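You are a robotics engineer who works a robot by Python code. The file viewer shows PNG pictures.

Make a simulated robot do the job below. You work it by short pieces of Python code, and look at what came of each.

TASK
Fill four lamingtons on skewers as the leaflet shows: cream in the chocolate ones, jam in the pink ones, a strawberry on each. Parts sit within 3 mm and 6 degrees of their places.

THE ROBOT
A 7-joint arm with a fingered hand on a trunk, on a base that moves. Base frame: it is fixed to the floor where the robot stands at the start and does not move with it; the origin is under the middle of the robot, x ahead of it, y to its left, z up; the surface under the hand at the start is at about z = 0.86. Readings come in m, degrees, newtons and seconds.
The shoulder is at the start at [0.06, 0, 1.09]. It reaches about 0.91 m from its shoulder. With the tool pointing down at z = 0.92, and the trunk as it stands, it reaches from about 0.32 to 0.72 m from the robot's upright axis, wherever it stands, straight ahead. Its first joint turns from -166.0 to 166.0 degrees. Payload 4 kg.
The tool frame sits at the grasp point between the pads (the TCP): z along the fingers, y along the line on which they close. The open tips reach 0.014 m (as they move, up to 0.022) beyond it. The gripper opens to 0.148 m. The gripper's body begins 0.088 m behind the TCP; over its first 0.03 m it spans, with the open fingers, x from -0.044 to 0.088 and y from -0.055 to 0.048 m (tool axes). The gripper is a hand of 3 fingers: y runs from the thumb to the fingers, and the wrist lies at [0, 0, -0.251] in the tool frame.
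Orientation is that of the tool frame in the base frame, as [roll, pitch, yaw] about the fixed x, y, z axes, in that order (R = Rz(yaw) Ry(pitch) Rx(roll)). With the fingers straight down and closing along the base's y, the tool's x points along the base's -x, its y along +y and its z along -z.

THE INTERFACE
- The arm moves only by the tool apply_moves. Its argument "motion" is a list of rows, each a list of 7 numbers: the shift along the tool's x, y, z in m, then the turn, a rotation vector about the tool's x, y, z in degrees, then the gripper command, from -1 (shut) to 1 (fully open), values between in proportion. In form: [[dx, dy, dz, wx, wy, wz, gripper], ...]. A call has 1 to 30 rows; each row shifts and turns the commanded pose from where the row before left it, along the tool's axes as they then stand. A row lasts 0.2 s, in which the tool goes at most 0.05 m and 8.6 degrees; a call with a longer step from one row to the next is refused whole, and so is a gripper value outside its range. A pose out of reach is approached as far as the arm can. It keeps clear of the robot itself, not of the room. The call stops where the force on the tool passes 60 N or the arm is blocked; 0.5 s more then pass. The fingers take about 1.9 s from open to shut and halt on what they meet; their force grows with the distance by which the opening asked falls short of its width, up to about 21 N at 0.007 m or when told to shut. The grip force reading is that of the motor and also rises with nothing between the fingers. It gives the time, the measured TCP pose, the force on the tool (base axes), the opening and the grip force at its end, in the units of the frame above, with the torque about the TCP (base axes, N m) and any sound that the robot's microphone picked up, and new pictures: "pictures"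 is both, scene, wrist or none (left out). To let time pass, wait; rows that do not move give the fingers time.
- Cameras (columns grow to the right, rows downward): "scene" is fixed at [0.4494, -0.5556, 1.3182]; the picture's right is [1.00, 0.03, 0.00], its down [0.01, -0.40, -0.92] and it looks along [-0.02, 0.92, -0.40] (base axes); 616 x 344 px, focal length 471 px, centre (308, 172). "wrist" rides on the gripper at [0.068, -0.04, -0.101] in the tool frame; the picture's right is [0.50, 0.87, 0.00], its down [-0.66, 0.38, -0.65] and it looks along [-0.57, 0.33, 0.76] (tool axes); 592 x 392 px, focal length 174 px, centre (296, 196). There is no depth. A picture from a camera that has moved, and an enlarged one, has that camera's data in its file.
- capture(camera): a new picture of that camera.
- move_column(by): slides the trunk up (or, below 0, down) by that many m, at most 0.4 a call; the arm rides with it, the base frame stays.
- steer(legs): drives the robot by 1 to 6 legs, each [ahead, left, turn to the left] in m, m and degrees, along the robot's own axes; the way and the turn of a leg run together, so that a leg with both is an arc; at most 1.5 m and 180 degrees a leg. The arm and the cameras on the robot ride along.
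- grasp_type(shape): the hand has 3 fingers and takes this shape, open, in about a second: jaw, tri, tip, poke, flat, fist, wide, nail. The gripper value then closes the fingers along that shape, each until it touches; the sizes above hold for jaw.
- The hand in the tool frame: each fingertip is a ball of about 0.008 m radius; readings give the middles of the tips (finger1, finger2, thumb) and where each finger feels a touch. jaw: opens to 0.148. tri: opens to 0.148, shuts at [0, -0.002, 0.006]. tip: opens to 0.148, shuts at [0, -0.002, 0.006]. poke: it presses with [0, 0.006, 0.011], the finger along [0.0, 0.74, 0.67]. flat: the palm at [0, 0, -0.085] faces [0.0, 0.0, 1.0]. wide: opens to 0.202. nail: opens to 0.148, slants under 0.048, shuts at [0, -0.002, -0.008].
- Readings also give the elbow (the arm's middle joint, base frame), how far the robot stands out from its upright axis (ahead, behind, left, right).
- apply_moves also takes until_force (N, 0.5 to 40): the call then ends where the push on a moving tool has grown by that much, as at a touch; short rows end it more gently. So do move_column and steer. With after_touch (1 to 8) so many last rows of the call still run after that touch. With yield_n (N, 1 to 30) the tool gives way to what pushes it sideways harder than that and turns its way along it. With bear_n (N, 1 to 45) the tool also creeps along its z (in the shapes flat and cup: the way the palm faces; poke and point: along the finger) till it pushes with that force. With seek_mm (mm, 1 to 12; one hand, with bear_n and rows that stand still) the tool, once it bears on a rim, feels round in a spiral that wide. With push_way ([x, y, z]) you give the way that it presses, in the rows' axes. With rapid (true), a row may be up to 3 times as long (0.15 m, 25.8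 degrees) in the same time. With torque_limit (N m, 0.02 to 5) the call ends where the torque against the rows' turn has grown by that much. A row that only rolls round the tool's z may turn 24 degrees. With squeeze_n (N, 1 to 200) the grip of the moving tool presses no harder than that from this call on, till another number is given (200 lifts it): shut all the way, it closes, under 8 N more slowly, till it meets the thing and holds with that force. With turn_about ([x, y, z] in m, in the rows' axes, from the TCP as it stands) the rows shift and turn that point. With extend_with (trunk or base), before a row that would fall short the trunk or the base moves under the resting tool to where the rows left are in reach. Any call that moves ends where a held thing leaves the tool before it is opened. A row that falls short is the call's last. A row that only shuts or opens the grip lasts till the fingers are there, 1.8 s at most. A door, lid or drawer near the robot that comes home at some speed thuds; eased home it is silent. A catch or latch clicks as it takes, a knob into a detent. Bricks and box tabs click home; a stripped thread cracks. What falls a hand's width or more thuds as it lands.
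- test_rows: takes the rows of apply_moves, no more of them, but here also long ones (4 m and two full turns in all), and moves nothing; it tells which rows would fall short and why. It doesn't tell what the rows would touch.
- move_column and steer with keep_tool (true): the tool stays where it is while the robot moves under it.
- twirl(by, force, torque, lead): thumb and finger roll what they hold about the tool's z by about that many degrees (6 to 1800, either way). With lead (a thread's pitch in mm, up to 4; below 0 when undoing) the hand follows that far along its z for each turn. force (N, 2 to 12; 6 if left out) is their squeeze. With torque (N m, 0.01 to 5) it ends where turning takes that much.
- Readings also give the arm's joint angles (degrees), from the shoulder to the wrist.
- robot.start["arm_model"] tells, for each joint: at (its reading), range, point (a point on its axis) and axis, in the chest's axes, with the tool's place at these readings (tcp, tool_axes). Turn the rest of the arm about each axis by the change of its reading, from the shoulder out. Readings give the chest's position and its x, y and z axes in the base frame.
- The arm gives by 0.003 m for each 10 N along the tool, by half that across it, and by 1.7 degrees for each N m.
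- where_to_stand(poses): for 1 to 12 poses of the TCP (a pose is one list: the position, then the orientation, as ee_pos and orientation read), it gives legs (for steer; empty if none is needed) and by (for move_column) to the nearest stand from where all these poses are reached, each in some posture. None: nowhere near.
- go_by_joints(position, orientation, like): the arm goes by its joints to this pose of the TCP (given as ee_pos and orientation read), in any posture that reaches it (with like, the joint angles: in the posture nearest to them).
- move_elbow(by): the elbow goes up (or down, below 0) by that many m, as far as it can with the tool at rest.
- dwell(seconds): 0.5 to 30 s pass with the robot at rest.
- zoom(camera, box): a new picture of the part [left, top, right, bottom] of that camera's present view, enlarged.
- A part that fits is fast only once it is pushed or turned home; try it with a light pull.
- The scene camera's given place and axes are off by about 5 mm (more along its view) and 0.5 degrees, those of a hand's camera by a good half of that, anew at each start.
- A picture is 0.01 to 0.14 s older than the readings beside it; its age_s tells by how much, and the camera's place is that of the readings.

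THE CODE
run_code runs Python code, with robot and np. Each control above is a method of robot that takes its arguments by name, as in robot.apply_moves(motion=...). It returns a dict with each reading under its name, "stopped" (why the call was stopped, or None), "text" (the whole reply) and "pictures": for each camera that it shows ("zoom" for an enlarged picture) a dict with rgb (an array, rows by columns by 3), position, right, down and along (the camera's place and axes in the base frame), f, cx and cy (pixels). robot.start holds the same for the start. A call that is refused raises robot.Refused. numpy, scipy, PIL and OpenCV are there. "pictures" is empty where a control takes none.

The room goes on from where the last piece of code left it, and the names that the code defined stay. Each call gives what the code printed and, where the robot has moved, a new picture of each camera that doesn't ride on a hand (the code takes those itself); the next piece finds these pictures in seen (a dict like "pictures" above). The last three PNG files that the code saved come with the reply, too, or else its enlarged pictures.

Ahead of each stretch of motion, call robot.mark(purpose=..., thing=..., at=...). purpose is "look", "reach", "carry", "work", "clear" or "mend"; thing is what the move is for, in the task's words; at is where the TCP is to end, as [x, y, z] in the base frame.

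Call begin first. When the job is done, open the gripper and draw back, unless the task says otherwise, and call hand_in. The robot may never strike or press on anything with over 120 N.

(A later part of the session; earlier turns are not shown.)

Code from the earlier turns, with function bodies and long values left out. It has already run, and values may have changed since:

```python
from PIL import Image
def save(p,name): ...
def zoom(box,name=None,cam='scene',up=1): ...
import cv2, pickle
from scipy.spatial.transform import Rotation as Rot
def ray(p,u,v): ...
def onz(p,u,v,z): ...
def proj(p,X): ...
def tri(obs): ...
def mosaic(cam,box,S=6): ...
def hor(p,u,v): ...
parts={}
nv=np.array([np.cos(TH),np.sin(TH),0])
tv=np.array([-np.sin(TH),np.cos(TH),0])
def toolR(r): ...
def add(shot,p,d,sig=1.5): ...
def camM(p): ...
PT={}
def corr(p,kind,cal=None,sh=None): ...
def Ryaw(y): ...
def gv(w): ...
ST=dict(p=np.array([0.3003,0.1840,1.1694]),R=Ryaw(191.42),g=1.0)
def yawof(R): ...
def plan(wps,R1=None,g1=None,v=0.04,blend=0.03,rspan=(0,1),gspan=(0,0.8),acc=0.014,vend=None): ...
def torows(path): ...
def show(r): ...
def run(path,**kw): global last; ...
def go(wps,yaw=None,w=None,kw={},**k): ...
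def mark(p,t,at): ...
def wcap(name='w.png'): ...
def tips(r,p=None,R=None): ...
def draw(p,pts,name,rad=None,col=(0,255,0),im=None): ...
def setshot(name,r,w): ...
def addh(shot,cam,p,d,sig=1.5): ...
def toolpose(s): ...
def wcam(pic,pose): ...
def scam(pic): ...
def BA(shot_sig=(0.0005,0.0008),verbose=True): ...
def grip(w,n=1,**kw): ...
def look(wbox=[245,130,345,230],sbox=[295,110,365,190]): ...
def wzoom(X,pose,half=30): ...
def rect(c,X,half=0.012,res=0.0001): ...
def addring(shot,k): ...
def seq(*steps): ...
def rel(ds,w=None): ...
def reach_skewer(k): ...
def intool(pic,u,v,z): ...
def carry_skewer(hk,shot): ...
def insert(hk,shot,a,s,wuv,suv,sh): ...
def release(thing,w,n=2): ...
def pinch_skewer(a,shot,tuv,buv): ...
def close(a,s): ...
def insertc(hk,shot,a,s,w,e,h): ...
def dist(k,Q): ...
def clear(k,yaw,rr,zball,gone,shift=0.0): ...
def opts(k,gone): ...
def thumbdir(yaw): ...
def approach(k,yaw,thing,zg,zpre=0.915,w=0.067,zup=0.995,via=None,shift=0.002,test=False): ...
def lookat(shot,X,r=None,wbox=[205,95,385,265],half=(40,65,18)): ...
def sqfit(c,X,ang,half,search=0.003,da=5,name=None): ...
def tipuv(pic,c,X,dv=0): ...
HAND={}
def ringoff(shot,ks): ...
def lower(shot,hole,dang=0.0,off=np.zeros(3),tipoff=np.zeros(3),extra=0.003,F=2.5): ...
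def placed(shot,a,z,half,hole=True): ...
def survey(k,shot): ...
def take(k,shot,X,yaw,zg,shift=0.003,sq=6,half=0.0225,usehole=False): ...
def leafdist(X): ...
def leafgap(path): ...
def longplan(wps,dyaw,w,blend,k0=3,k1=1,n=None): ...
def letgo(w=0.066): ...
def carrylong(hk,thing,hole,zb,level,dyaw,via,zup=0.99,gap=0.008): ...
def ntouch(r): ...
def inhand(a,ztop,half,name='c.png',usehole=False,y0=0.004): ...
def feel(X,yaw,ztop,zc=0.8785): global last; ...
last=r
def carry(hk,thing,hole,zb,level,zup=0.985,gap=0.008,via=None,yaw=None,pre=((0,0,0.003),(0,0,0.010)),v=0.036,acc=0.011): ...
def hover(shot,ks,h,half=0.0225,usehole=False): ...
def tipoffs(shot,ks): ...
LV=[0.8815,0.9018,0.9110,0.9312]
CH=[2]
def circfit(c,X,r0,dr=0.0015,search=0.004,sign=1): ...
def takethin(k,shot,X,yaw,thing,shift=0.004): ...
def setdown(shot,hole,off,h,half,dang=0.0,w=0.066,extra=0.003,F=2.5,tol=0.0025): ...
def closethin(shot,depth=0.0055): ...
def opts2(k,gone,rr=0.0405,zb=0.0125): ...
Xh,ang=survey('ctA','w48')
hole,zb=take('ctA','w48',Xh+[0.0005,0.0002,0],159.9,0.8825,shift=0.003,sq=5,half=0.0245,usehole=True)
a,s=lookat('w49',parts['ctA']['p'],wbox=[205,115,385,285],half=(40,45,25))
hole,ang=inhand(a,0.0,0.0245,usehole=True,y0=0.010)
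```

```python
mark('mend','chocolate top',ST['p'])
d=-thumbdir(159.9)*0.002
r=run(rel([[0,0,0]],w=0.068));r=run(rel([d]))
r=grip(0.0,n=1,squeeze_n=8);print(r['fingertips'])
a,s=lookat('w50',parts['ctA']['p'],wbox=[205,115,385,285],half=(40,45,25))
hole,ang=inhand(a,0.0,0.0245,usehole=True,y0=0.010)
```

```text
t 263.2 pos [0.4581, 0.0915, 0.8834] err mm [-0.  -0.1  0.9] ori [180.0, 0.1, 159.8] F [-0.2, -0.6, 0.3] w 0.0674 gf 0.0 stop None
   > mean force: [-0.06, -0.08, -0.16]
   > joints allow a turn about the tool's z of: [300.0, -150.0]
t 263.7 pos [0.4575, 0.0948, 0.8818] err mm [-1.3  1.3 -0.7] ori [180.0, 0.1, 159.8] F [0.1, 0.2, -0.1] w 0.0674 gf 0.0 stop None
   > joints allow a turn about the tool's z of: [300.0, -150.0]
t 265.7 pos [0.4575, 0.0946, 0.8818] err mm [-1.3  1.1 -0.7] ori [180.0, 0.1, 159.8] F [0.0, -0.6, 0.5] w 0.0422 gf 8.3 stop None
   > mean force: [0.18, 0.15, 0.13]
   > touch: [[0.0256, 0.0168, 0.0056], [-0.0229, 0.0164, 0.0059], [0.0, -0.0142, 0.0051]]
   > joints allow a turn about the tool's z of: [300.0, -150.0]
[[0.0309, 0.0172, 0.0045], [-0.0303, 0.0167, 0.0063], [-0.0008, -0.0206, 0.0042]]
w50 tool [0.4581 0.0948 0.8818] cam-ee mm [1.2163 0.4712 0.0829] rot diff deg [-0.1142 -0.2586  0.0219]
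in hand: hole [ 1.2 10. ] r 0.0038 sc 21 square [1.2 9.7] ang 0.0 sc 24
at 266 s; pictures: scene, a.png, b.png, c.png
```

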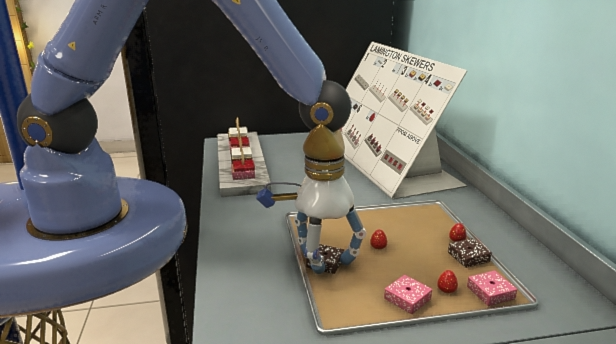

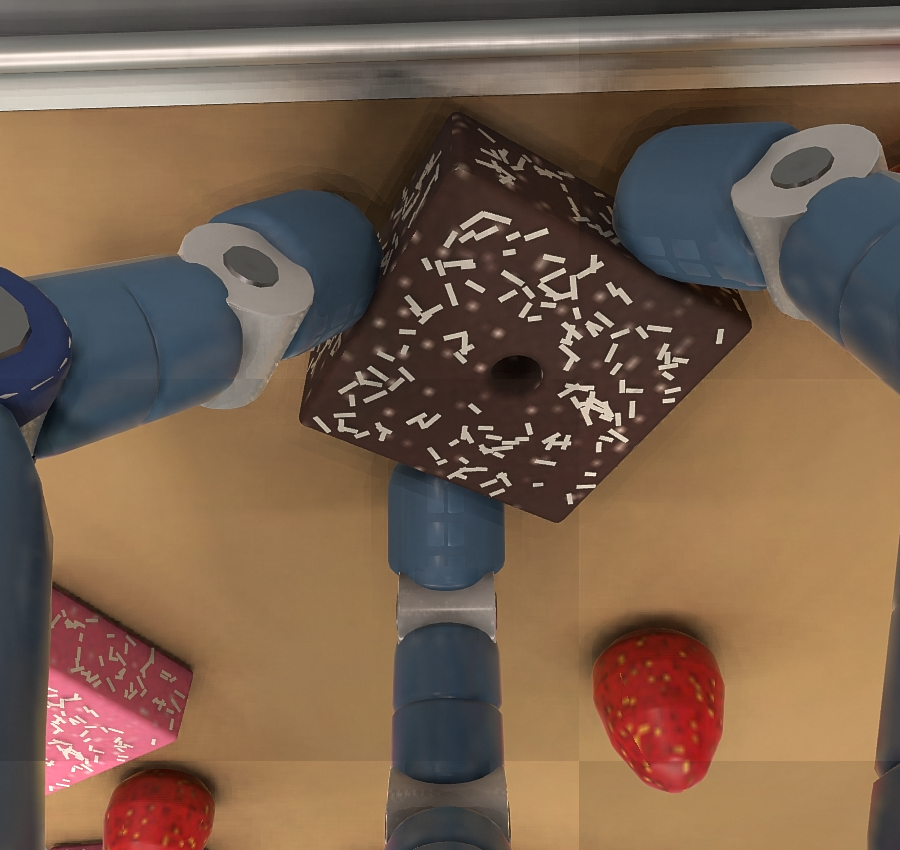

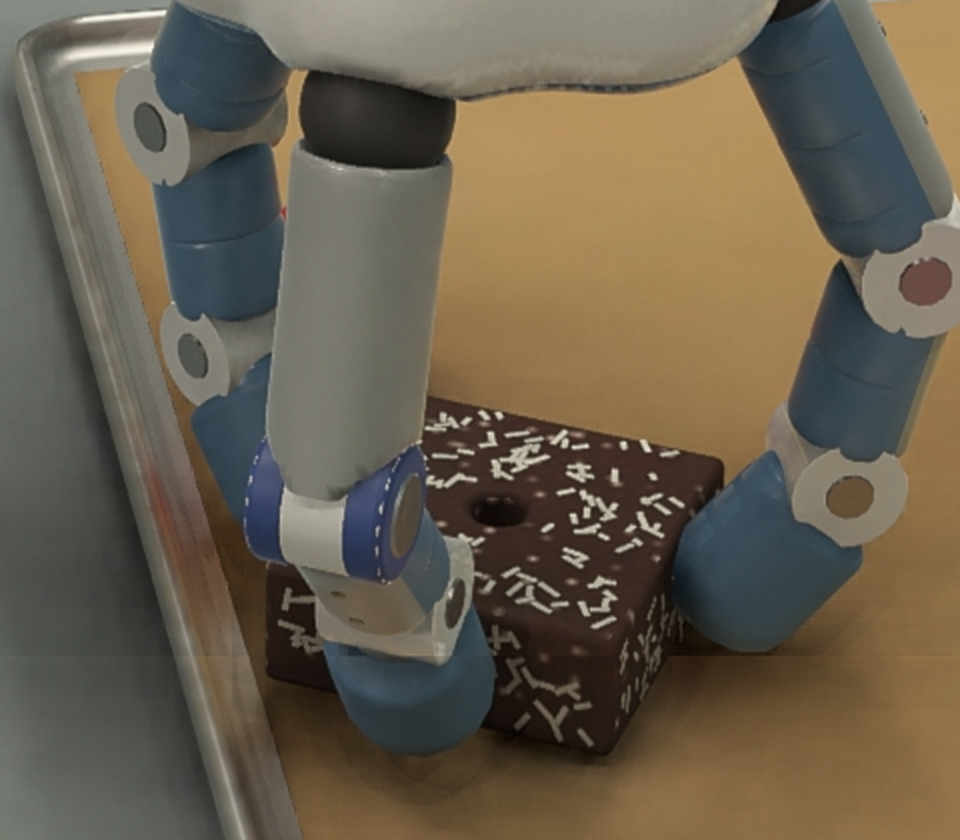

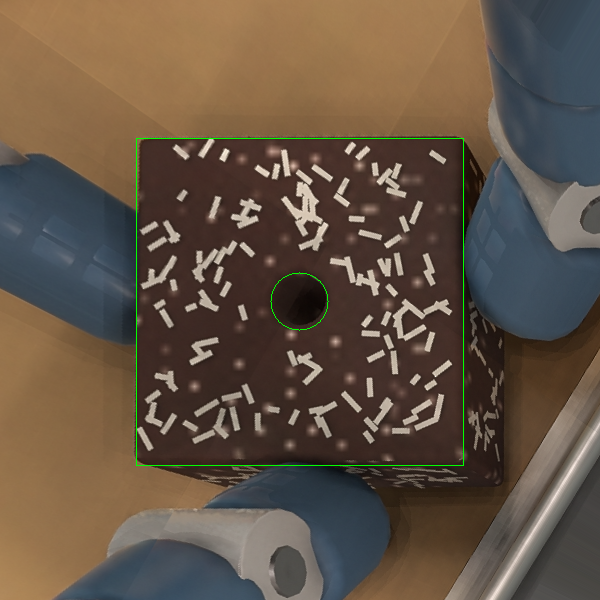

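```python
ST['p']=(toolpose('w50')[0]+ST['p'])/2
r=carry('h1','chocolate top',hole+[0,0.001],0.0178,LV[2],via=nv*0.46+tv*0.28+[0,0,0.988])
hole,ang,off=hover('w51',[('h2',LV[2]-0.0005,0.0225),('h3',LV[2]-0.0005,0.0225)],0.019,half=0.0245,usehole=True)
```

```text
t 270.8 pos [0.2318, 0.6468, 0.9703] err mm [ 0.2  0.3 -0.7] ori [-179.7, 0.1, -167.9] F [0.6, 0.2, 0.7] w 0.0422 gf 7.4 stop None
   > touch: [[0.0255, 0.0167, 0.0053], [-0.0235, 0.0166, 0.0048], [-0.0001, -0.0134, 0.0061]]
   > joints allow a turn about the tool's z of: [240.0, -170.0]
w51 tool [0.2322 0.6472 0.9697] cam-ee mm [ 0.7456  0.761  -1.1691] rot diff deg [ 0.0332 -0.0027 -0.1339]
in hand: hole [2.2 9.8] r 0.0038 sc 24 square [2.2 8.6] ang -0.5 sc 20
  stack h2 off mm [1.5 0. ] angle -0.5 sc 34
  stack h3 off mm [0.3 3. ] angle 0.0 sc 31
at 271 s; pictures: scene, a.png, b.png, c.png
```

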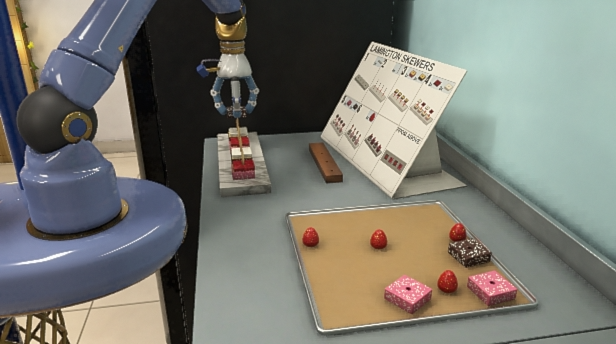

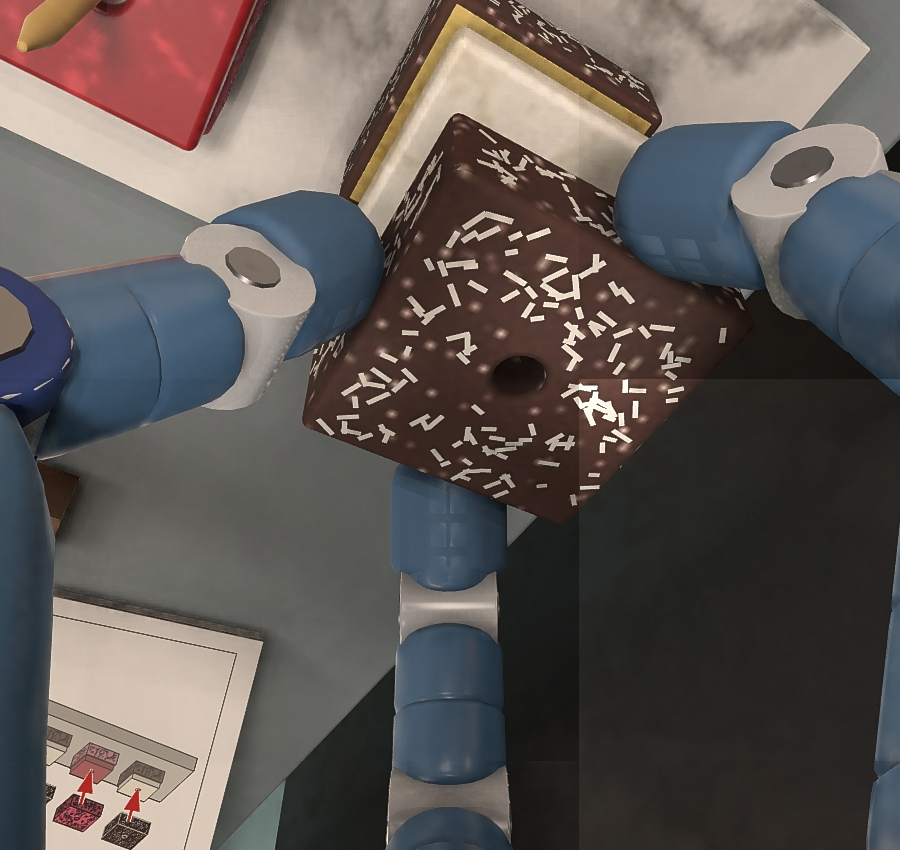

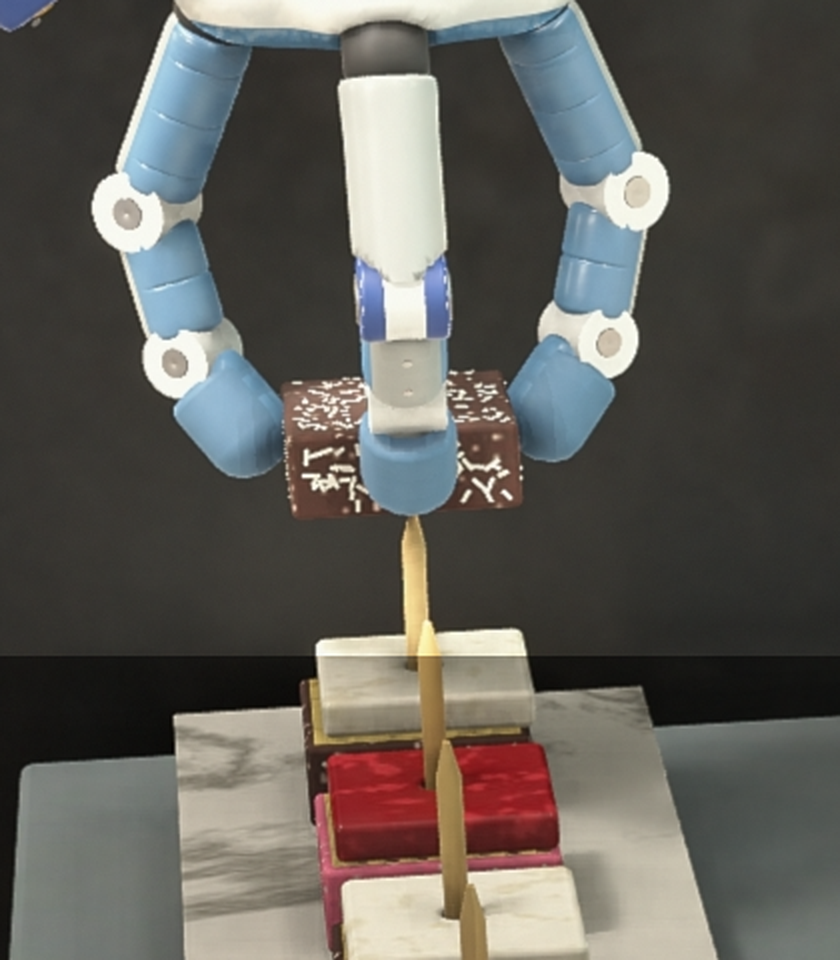

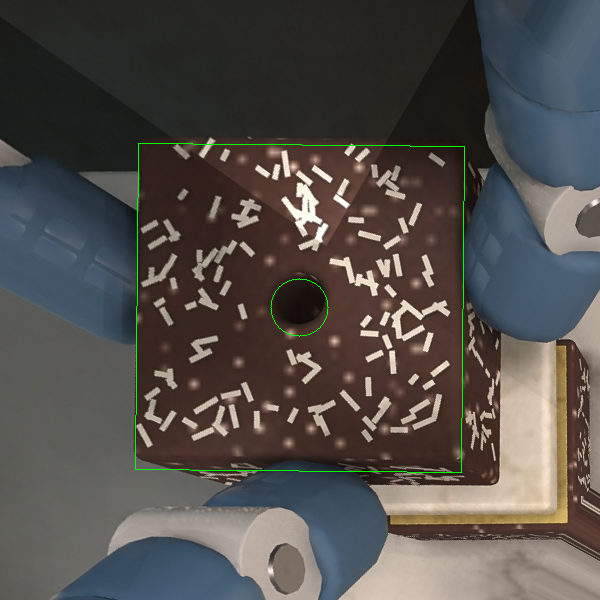

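```python
sa=np.radians(12.14);ex=np.array([np.cos(sa),np.sin(sa),0]);ey=np.array([-np.sin(sa),np.cos(sa),0])
def box(k,z0,z1,hf):
    c=np.r_[PT[k][:2],0];Q=[c+ex*a*hf+ey*b*hf for a,b in((-1,-1),(1,-1),(1,1),(-1,1))]
    return [[Q[i]+[0,0,z],Q[(i+1)%4]+[0,0,z]] for i in range(4) for z in(z0,z1)]
def overlay(c,segs,name,up=1,crop=None):
    im=cv2.resize(c['rgb'],None,fx=up,fy=up,interpolation=cv2.INTER_CUBIC)
    for A,B in segs:
        if min((A-c['position'])@c['along'],(B-c['position'])@c['along'])<0.02: continue
        u=(proj(c,np.array([A,B]))*up-.5)*16
        cv2.line(im,tuple(int(x) for x in u[0]),tuple(int(x) for x in u[1]),(0,255,0),1,cv2.LINE_AA,4)
    Image.fromarray(im).save(name)
STAND=[[PT[a],PT[b]] for a,b in(('c1','c2'),('c2','c3'),('c3','c4'),('c4','c1'))]
def stacks(levels=(0,1),ks=('h1','h2','h3','h4')):
    return STAND+[s for k in ks for l in levels for s in box(k,LV[l],LV[l+1],(0.025,0.023,0.025)[l])[1::2]]
a=mosaic('wrist',[40,10,400,190],S=4);overlay(wcam(a,'w51'),stacks(),'a.png')
s=mosaic('scene',[215,115,275,190]);overlay(scam(s),stacks(),'b.png',up=3)
```

```text
at 271 s; pictures: a.png, b.png
```

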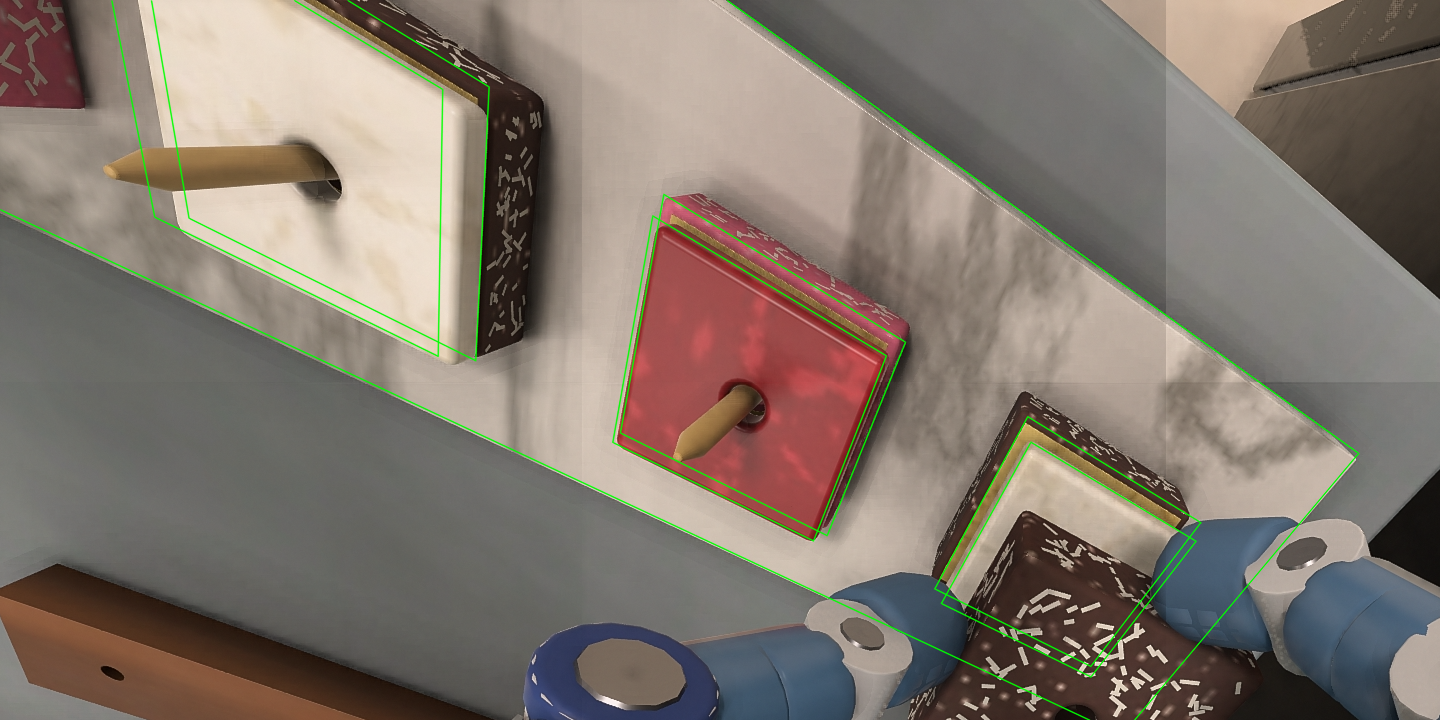

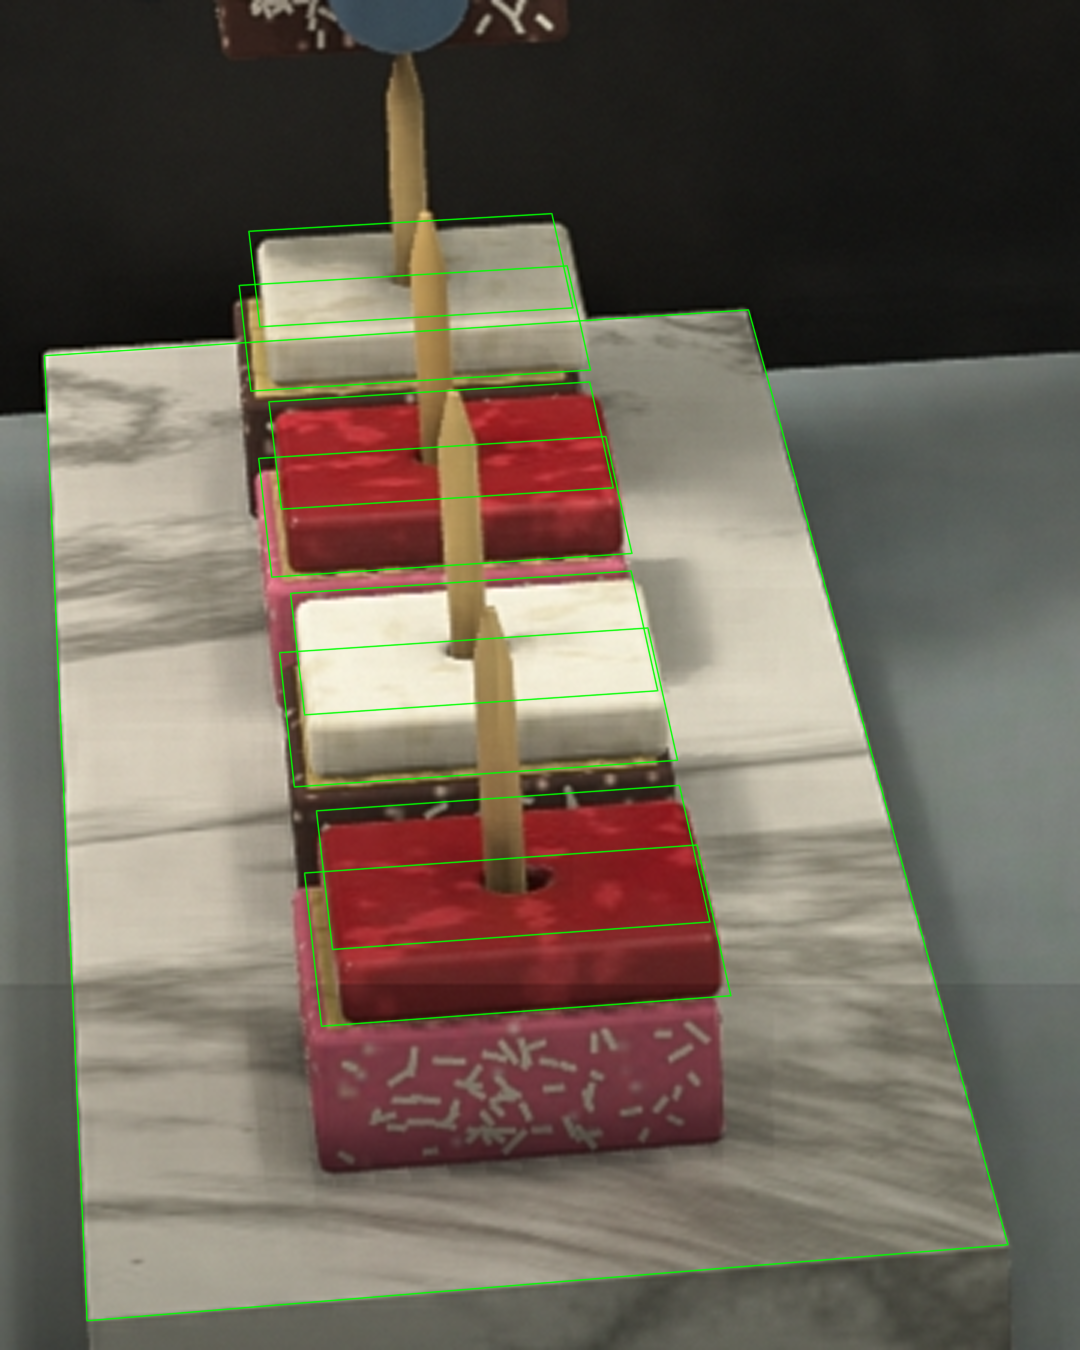

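```python
import inspect
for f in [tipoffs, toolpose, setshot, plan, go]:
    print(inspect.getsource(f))
hole,ang,off=hover('w51',['h1'] if False else None,0.019,0.0245,True) if False else (None,None,None)
a,s=lookat('w51b',PT['h1'],wbox=[205,115,385,285],half=(35,65,15))
print(toolpose('w51'),toolpose('w51b'))
hole,ang=inhand(a,HAND['zb']-0.019,0.0245,usehole=True,y0=0.010)
```

```text
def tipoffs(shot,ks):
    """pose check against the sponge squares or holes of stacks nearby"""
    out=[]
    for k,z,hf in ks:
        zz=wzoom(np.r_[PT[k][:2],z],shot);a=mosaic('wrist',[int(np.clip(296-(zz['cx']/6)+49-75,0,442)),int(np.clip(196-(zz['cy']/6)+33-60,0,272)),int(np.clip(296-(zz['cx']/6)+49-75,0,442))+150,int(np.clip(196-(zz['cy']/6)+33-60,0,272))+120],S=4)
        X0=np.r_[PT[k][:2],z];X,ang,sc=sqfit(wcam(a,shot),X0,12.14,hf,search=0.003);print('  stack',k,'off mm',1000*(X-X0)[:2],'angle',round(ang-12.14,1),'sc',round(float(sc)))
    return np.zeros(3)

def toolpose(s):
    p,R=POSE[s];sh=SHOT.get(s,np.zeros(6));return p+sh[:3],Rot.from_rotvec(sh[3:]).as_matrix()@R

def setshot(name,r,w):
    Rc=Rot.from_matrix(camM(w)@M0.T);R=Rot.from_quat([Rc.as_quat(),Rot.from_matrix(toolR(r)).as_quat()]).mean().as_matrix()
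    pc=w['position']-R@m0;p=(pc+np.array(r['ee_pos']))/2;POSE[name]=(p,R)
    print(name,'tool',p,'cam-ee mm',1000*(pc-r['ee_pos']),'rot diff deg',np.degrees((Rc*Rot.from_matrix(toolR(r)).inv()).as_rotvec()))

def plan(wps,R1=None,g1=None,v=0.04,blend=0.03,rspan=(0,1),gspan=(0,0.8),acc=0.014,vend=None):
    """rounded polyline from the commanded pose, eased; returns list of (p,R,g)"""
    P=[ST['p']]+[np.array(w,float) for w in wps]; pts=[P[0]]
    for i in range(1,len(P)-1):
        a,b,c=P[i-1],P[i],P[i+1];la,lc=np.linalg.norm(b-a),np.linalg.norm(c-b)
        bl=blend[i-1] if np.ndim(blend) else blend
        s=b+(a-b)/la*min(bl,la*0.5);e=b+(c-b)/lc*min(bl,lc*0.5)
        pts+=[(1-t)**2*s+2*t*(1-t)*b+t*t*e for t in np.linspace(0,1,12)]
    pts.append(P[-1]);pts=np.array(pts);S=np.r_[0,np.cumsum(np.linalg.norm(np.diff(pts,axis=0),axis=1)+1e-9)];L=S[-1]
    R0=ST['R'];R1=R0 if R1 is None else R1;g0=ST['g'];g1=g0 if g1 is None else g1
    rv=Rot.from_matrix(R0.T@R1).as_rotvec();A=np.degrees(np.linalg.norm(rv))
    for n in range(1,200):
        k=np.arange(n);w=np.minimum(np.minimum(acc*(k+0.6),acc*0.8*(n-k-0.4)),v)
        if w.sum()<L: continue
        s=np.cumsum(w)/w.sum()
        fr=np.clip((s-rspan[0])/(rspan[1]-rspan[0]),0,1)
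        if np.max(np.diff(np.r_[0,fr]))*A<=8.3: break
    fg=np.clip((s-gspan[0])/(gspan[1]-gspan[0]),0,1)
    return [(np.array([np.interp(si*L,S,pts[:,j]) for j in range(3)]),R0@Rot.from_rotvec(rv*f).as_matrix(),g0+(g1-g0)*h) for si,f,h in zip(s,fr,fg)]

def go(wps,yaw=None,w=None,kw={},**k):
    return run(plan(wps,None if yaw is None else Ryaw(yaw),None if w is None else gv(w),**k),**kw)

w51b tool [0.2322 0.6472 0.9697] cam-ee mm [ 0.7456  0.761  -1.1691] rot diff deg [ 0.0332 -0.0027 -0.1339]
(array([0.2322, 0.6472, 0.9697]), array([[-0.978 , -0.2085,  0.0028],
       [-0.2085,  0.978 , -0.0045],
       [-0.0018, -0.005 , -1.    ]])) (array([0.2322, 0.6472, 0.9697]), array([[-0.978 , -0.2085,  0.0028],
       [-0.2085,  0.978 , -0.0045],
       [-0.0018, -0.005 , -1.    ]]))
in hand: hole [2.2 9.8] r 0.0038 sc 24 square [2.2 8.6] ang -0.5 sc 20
at 271 s; pictures: a.png, b.png, c.png
```

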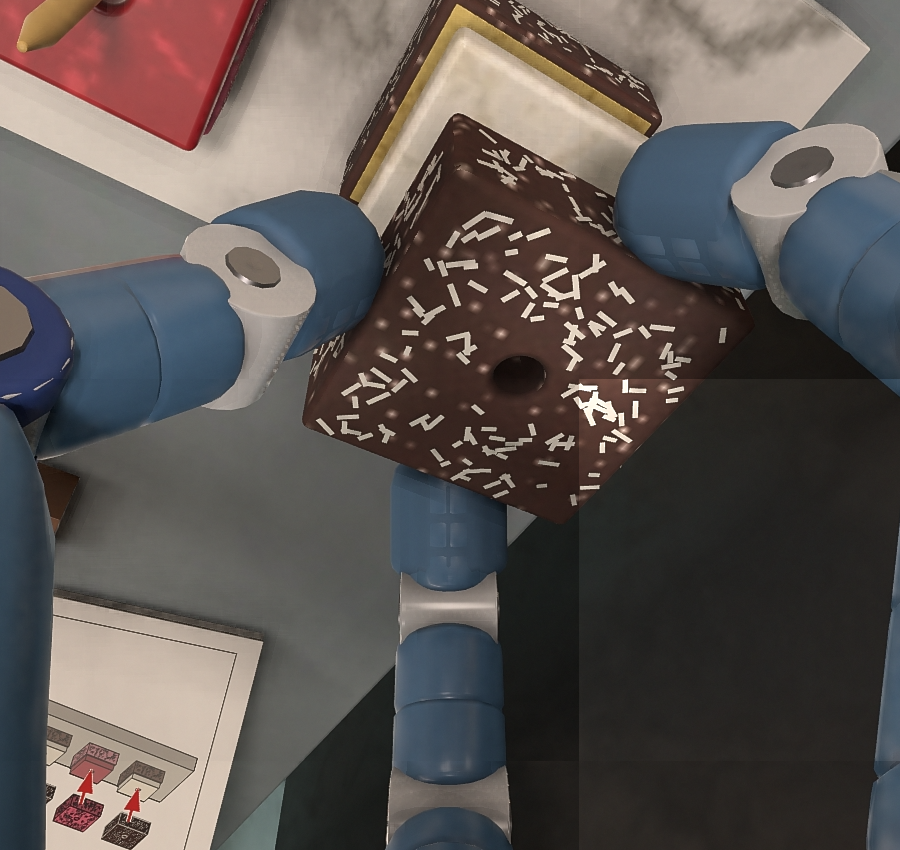

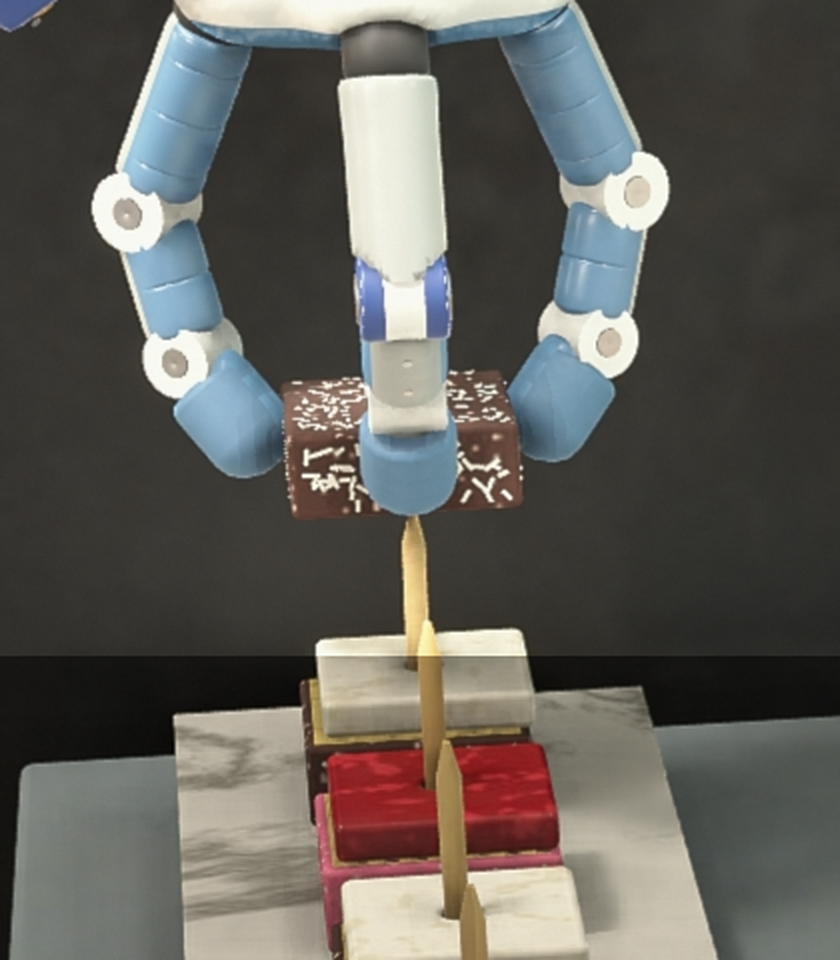

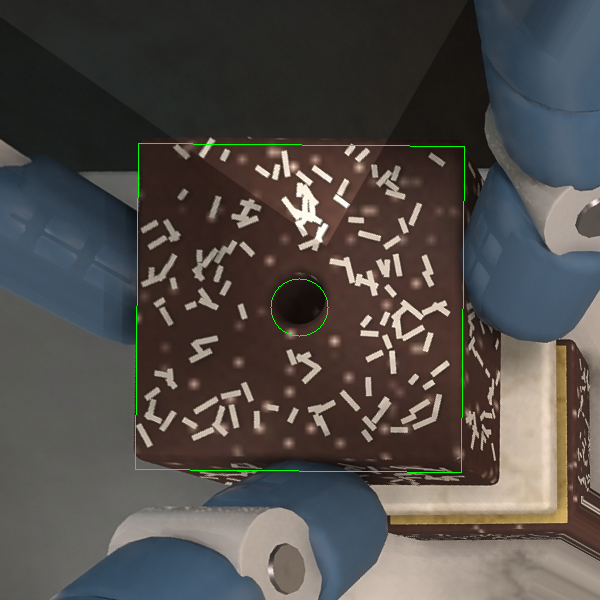

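```python
mark('carry','chocolate top',[0.2325,0.648,0.929])
r=lower('w51',np.array([0.0017,0.0097]),tipoff=np.array([0.0010,0,0]))
a,s=lookat('w52',PT['h1'],wbox=[205,115,385,285],half=(35,65,15))
placed('w52',a,0.911+0.019,0.0245)
```

```text
shift mm [-0.0316  0.9433] final z 0.9288000000000001
t 274.1 pos [0.2321, 0.6478, 0.9286] err mm [0. 0. 0.] ori [-179.8, 0.1, -168.0] F [-0.6, -0.4, 0.2] w 0.0413 gf 8.1 stop stopped in row 13: the force on the tool changed by as much as was asked; the commanded pose now lies on the row's line, as far along as the tool got
   > touch: [[0.0255, 0.017, 0.0045], [-0.0253, 0.0158, 0.0044], [0.0, -0.0144, 0.005]]
   > joints allow a turn about the tool's z of: [240.0, -170.0]
   > stopped in row 13: the force on the tool changed by as much as was asked; the commanded pose now lies on the row's line, as far along as the tool got
underside above its level, mm: -0.200000000000089
w52 tool [0.232  0.6476 0.9288] cam-ee mm [-0.2287 -0.3496  0.4445] rot diff deg [ 0.0878 -0.0421  0.0052]
placed: off mm [-0.6 -0.9] angle off 0.5 score 24
at 274 s; pictures: scene, a.png, b.png
```

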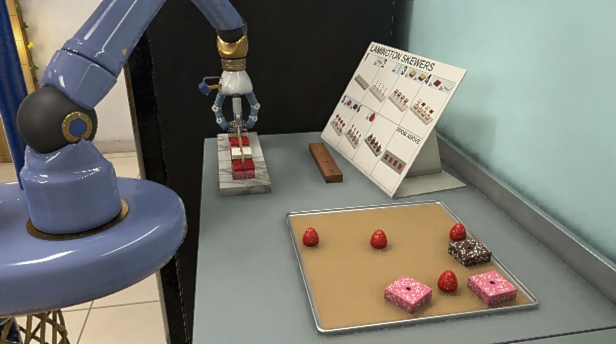

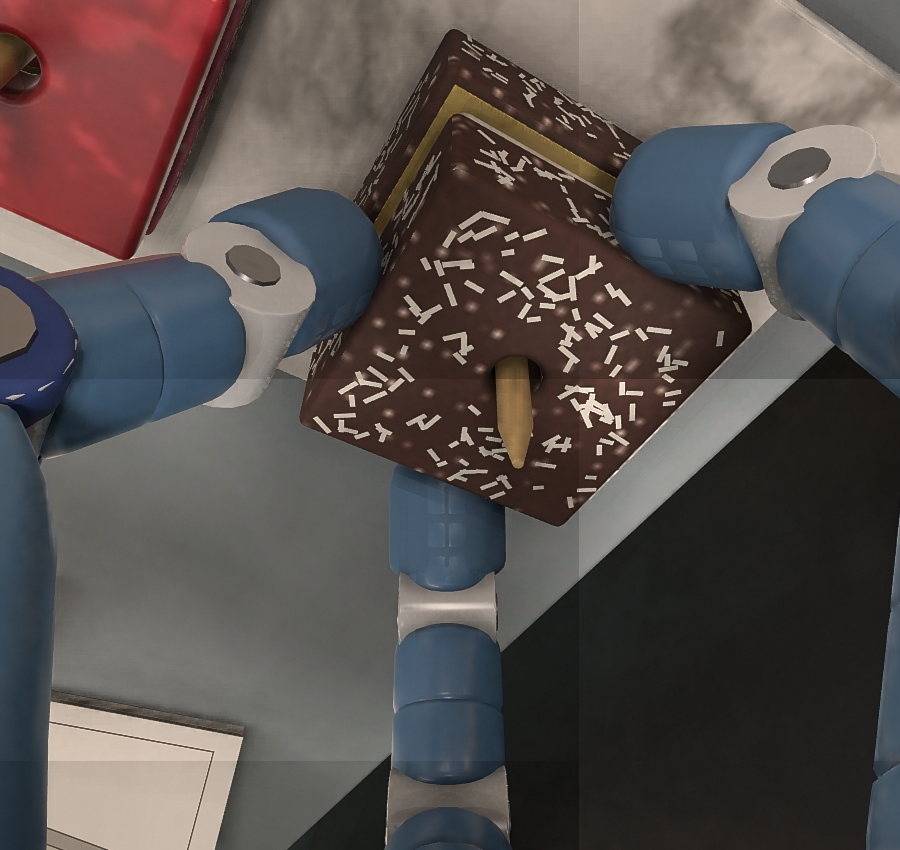

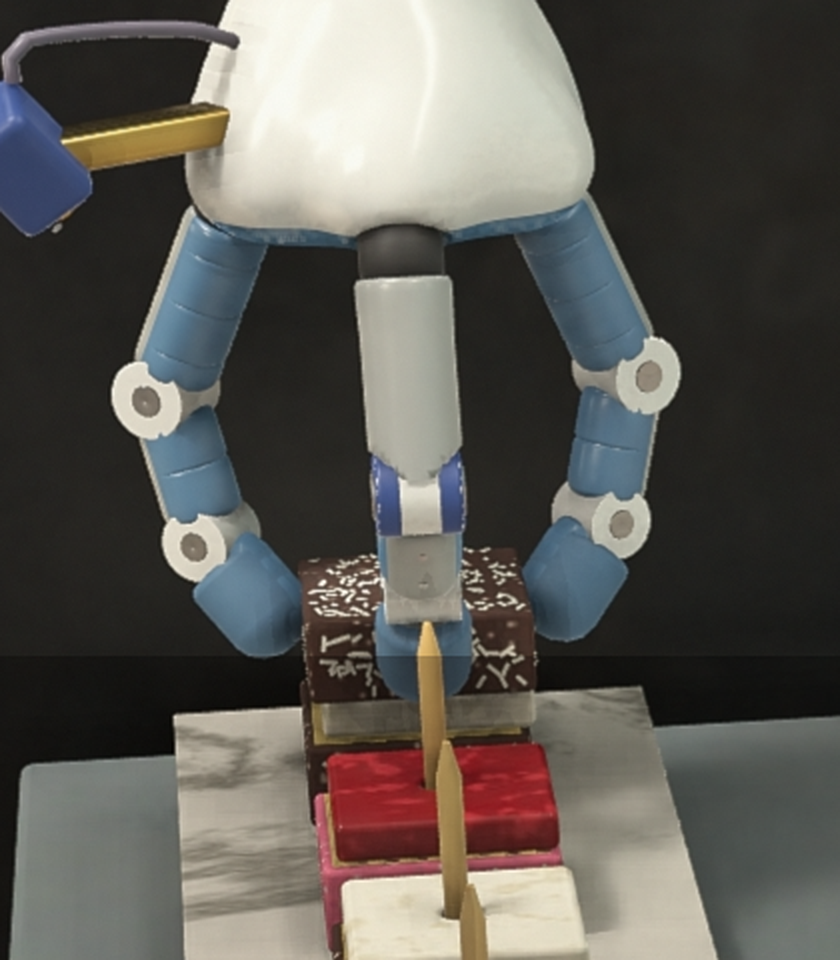

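```python
r=letgo(0.066);print(r['fingertips'])
a,s=lookat('w53',PT['h1'],wbox=[185,95,385,285],half=(35,65,15))
placed('w53',a,0.911+0.019,0.0245)
print(r['text'])
def pose(x,y,z,yaw): 
    return [x,y,z]+list(Rot.from_matrix(Ryaw(yaw)).as_euler('xyz',degrees=True))
P=[pose(0.7092,0.0317,0.883,110.7),pose(0.7092,0.0317,0.93,110.7),pose(0.7015,0.1275,0.883,200.5),pose(0.7015,0.1275,0.93,200.5),pose(0.699,0.1836,0.883,190),pose(0.699,0.1836,0.93,190),pose(0.2285,0.6573,0.99,192),pose(0.279,0.4225,0.93,192)]
print(robot.where_to_stand(poses=P)['text'])
```

```text
t 275.6 pos [0.232, 0.6478, 0.9284] err mm [-0.1  0.  -0.2] ori [-179.8, 0.1, -168.0] F [0.5, 0.9, 0.1] w 0.0686 gf 0.0 stop None
   > mean force: [0.05, -0.09, 0.23]
   > joints allow a turn about the tool's z of: [240.0, -170.0]
[[0.0371, 0.021, 0.0056], [-0.0367, 0.0212, 0.0064], [0.0003, -0.0406, 0.0054]]
w53 tool [0.2319 0.6477 0.9287] cam-ee mm [-0.1438 -0.2654  0.5274] rot diff deg [ 0.0676 -0.027   0.0089]
placed: off mm [-0.6 -0.9] angle off 0.5 score 26
clock: 275.6
ee_pos: [0.232, 0.6478, 0.9284]
orientation: [-179.8, 0.1, -168.0]
ft_force: [0.5, 0.9, 0.1]
mean force: [0.05, -0.09, 0.23]
ft_torque: [0.0, -0.02, 0.0]
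grip_width: 0.0686
gripper_force: 0.0
shape: tri
fingertips: [[0.0371, 0.021, 0.0056], [-0.0367, 0.0212, 0.0064], [0.0003, -0.0406, 0.0054]]
joint angles: [-45.9, 41.2, 17.7, 83.4, -13.9, 57.7, -23.7]
elbow: [0.1644, 0.3627, 1.3234]
joints allow a turn about the tool's z of: [240.0, -170.0]
trunk travel left (down, up): [-0.527, 0.063]
robot x, y, heading: [-0.0163, 0.137, 11.3]
stands out: [0.418, 0.304, 0.504, 0.291]
chest position: [-0.0212, 0.1393, 1.0912]
chest axes: [[0.9803, 0.1977, 0.0], [-0.1977, 0.9803, -0.0002], [0.0, 0.0002, 1.0]]
legs: [[0.225, 0.0, 0.0]]
by: -0.2
at 276 s; pictures: scene, a.png, b.png
```

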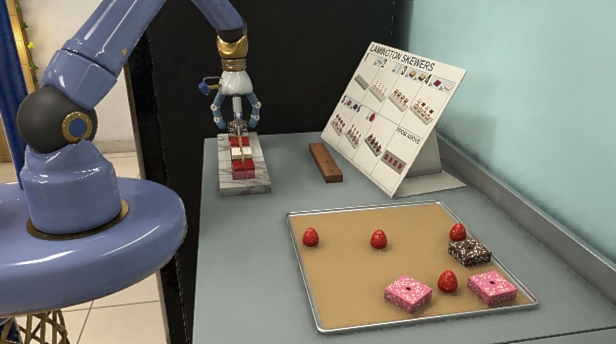

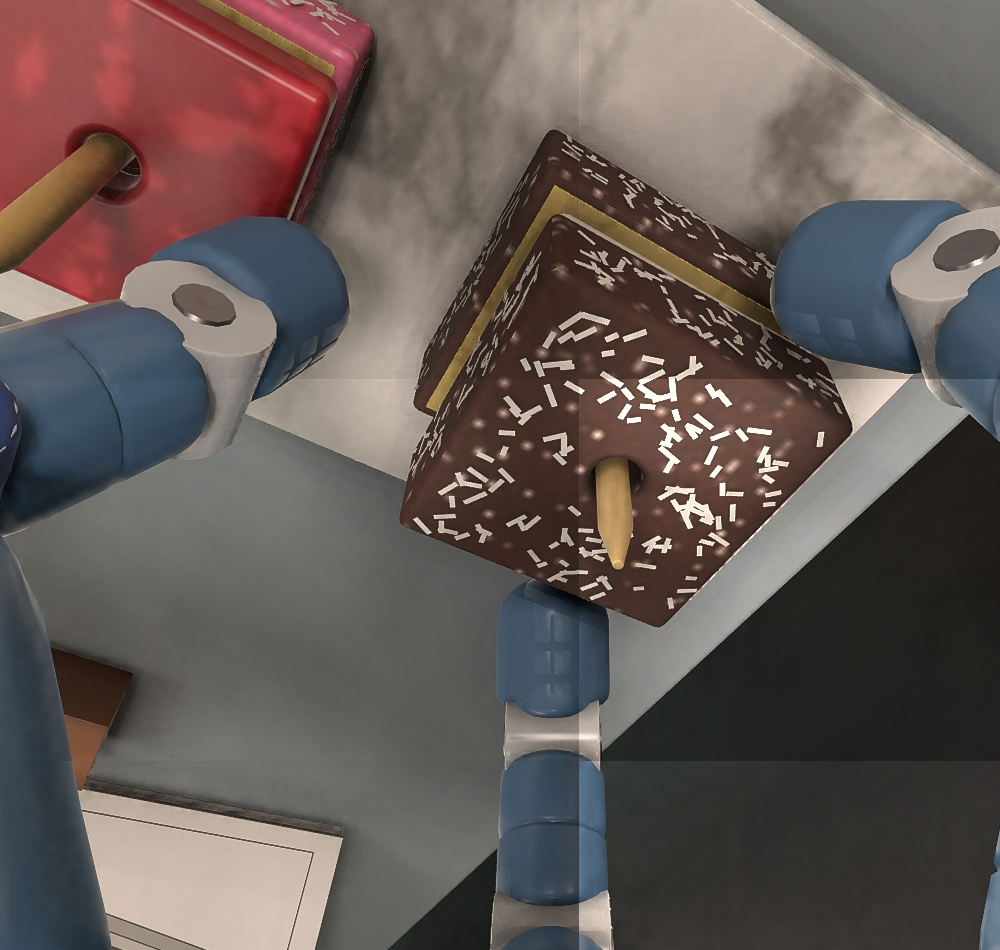

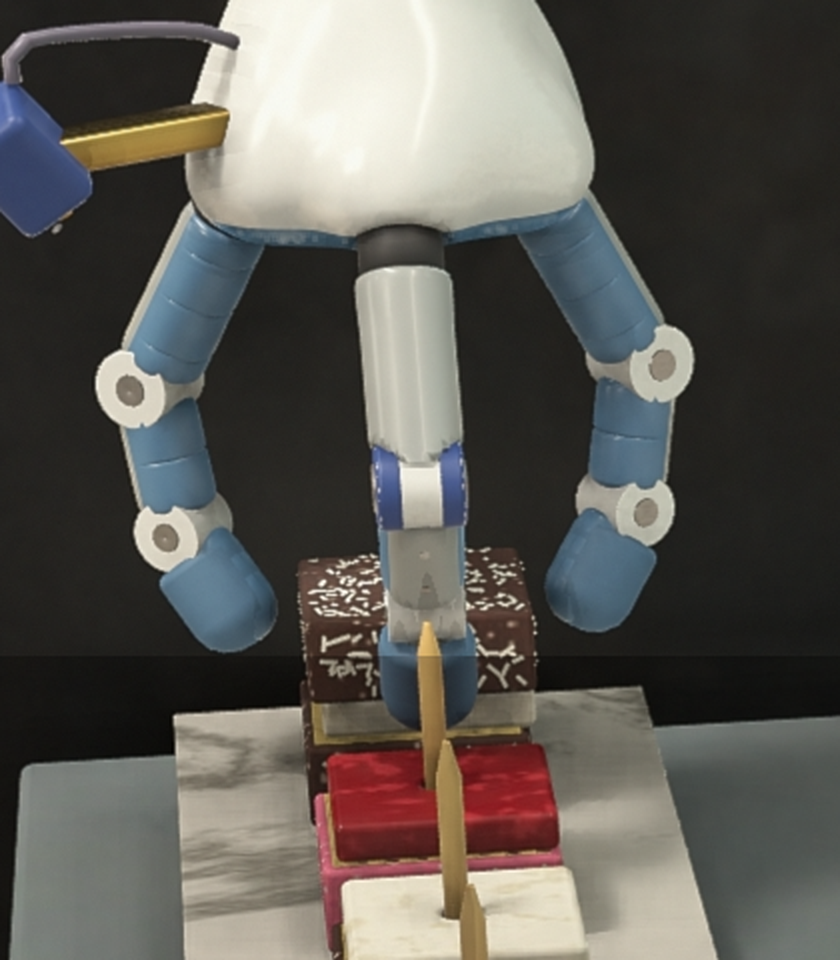

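```python
hd=np.radians(11.35);ah=np.array([np.cos(hd),np.sin(hd),0]);lf=np.array([-np.sin(hd),np.cos(hd),0])
def reachtest(X,yaw,db):
    X=np.array(X)-db
    path=[(np.r_[ST['p'][:2],0.99],ST['R'],ST['g']),(np.array([0.42,0.33,0.985]),Ryaw((yaw+192)/2),ST['g']),(X,Ryaw(yaw),ST['g'])]
    return robot.test_rows(motion=torows(path))['text'][:200]
for a_,l_ in [(0.006,-0.10),(0.006,-0.08),(0.006,-0.13)]:
    db=a_*ah+l_*lf;print('---',a_,l_)
    for nm,X,yw in [('ptB',[0.7092,0.0317,0.883],110.7),('ptB',[0.7092,0.0317,0.94],110.7),('ctB',[0.7015,0.1275,0.94],200.5),('s3',[0.699,0.1836,0.883],190),('s3',[0.699,0.1836,0.93],190),('h1',[0.2285,0.6573,1.0],192)]:
        print(nm,X[2],reachtest(X,yw,db))
```

```text
--- 0.006 -0.1
ptB 0.883 every row is in reach
fingertips at the last pose, as now bent (base frame): [[0.69, 0.17, 0.878], [0.716, 0.101, 0.878], [0.645, 0.114, 0.878]]
ptB 0.94 every row is in reach
fingertips at the last pose, as now bent (base frame): [[0.69, 0.17, 0.935], [0.716, 0.101, 0.935], [0.645, 0.114, 0.935]]
ctB 0.94 every row is in reach
fingertips at the last pose, as now bent (base frame): [[0.633, 0.231, 0.935], [0.703, 0.257, 0.935], [0.69, 0.186, 0.935]]
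s3 0.883 every row is in reach
fingertips at the last pose, as now bent (base frame): [[0.633, 0.294, 0.878], [0.706, 0.307, 0.878], [0.68, 0.24, 0.878]]
s3 0.93 every row is in reach
fingertips at the last pose, as now bent (base frame): [[0.633, 0.294, 0.925], [0.706, 0.307, 0.925], [0.68, 0.24, 0.925]]
h1 1.0 every row is in reach
fingertips at the last pose, as now bent (base frame): [[0.162, 0.767, 0.993], [0.234, 0.782, 0.994], [0.211, 0.714, 0.994]]
--- 0.006 -0.08
ptB 0.883 every row is in reach
fingertips at the last pose, as now bent (base frame): [[0.694, 0.151, 0.878], [0.72, 0.081, 0.878], [0.649, 0.094, 0.878]]
ptB 0.94 every row is in reach
fingertips at the last pose, as now bent (base frame): [[0.694, 0.151, 0.935], [0.72, 0.082, 0.935], [0.649, 0.094, 0.935]]
ctB 0.94 every row is in reach
fingertips at the last pose, as now bent (base frame): [[0.637, 0.211, 0.935], [0.707, 0.237, 0.935], [0.694, 0.166, 0.935]]
s3 0.883 every row is in reach
fingertips at the last pose, as now bent (base frame): [[0.637, 0.275, 0.878], [0.71, 0.288, 0.878], [0.684, 0.22, 0.878]]
s3 0.93 every row is in reach
fingertips at the last pose, as now bent (base frame): [[0.637, 0.275, 0.925], [0.71, 0.288, 0.925], [0.684, 0.22, 0.925]]
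h1 1.0 every row is in reach
fingertips at the last pose, as now bent (base frame): [[0.166, 0.747, 0.993], [0.238, 0.763, 0.994], [0.215, 0.694, 0.994]]
--- 0.006 -0.13
ptB 0.883 every row is in reach
fingertips at the last pose, as now bent (base frame): [[0.684, 0.2, 0.878], [0.71, 0.131, 0.878], [0.639, 0.143, 0.878]]
ptB 0.94 every row is in reach
fingertips at the last pose, as now bent (base frame): [[0.684, 0.2, 0.935], [0.71, 0.131, 0.935], [0.639, 0.143, 0.935]]
ctB 0.94 every row is in reach
fingertips at the last pose, as now bent (base frame): [[0.627, 0.26, 0.935], [0.697, 0.286, 0.935], [0.684, 0.215, 0.935]]
s3 0.883 every row is in reach
fingertips at the last pose, as now bent (base frame): [[0.627, 0.324, 0.878], [0.7, 0.337, 0.878], [0.674, 0.269, 0.878]]
s3 0.93 every row is in reach
fingertips at the last pose, as now bent (base frame): [[0.627, 0.324, 0.925], [0.7, 0.337, 0.925], [0.674, 0.269, 0.925]]
h1 1.0 would fall short: row 3 (row 3: the arm is stretched; short by 0.009 m and 0.0 degrees; the last pose is in reach with the trunk moved by 0.05 m; with extend_with the robot looks for a place from whic
at 276 s; pictures: scene
```

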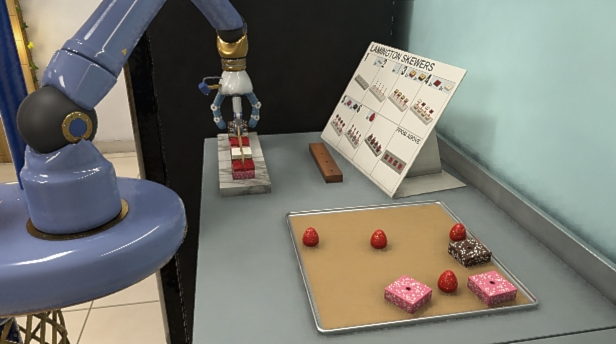

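```python
mark('clear','chocolate top',[ST['p'][0],ST['p'][1],0.988])
r=go([[ST['p'][0],ST['p'][1],0.988]])
mark('reach','pink top',[0.7092,0.0317,0.883])
r=robot.steer(legs=[[0.006,-0.09,0]]);last=r;print(r['text'])
```

```text
t 276.9 pos [0.2318, 0.6473, 0.9879] err mm [-0.3 -0.5 -0.1] ori [-179.8, 0.1, -168.0] F [0.4, 0.1, 0.6] w 0.0673 gf 0.1 stop None
   > joints allow a turn about the tool's z of: [240.0, -170.0]
clock: 278.4
ee_pos: [0.2555, 0.5586, 0.9875]
orientation: [-179.8, 0.1, -168.0]
ft_force: [0.5, 0.2, 0.2]
ft_torque: [-0.02, 0.01, 0.0]
grip_width: 0.0673
gripper_force: 0.1
shape: tri
fingertips: [[0.0359, 0.0212, 0.006], [-0.0371, 0.0216, 0.006], [0.0003, -0.0406, 0.0054]]
joint angles: [-45.2, 36.9, 18.9, 79.7, -12.5, 65.5, -24.9]
elbow: [0.1778, 0.2572, 1.3371]
trunk travel left (down, up): [-0.527, 0.063]
robot x, y, heading: [0.003, 0.0498, 11.3]
stands out: [0.418, 0.306, 0.501, 0.305]
chest position: [0.004, 0.0498, 1.0924]
chest axes: [[0.9805, 0.1964, -0.0001], [-0.1964, 0.9805, -0.0004], [0.0, 0.0004, 1.0]]
at 278 s; pictures: scene
```

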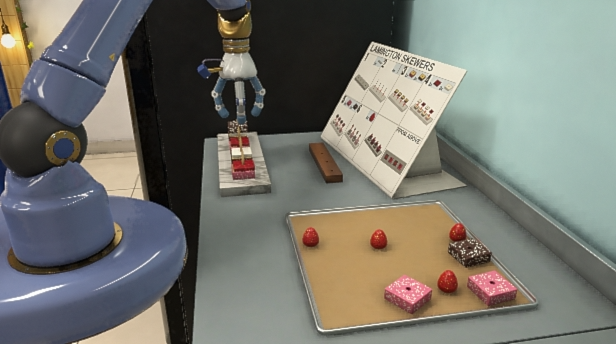

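```python
ST['p']=np.array(r['ee_pos']);ST['R']=Ryaw(192.0)
a,s=lookat('w54',PT['h2'],wbox=[185,85,385,255],half=(35,65,15))
cw=wcam(a,'w54')
for k,z,hf in [('h1',0.930,0.0245),('h2',0.9100,0.0225),('h3',0.9100,0.0225)]:
    X0=np.r_[PT[k][:2],z];X,ang,sc=sqfit(cw,X0,12.14,hf,search=0.004);print(k,1000*(X-X0)[:2],round(ang-12.14,1),round(float(sc)))
print(parts['ptB'],parts['s4'])
```

```text
w54 tool [0.2554 0.559  0.9872] cam-ee mm [-0.2561  0.8259 -0.6258] rot diff deg [ 0.1086 -0.0813 -0.0779]
h1 [-0.1 -3.4] -0.5 18
h2 [-0.1  0.5] 0.0 25
h3 [-0.4  2.3] 0.5 27
{'p': array([0.7092, 0.0317, 0.8828]), 'ang': np.float64(20.65234911819518), 'half': 0.025, 'h': 0.02} {'p': array([0.6456, 0.0405, 0.8755]), 'h': 0.034}
at 278 s; pictures: a.png, b.png
```

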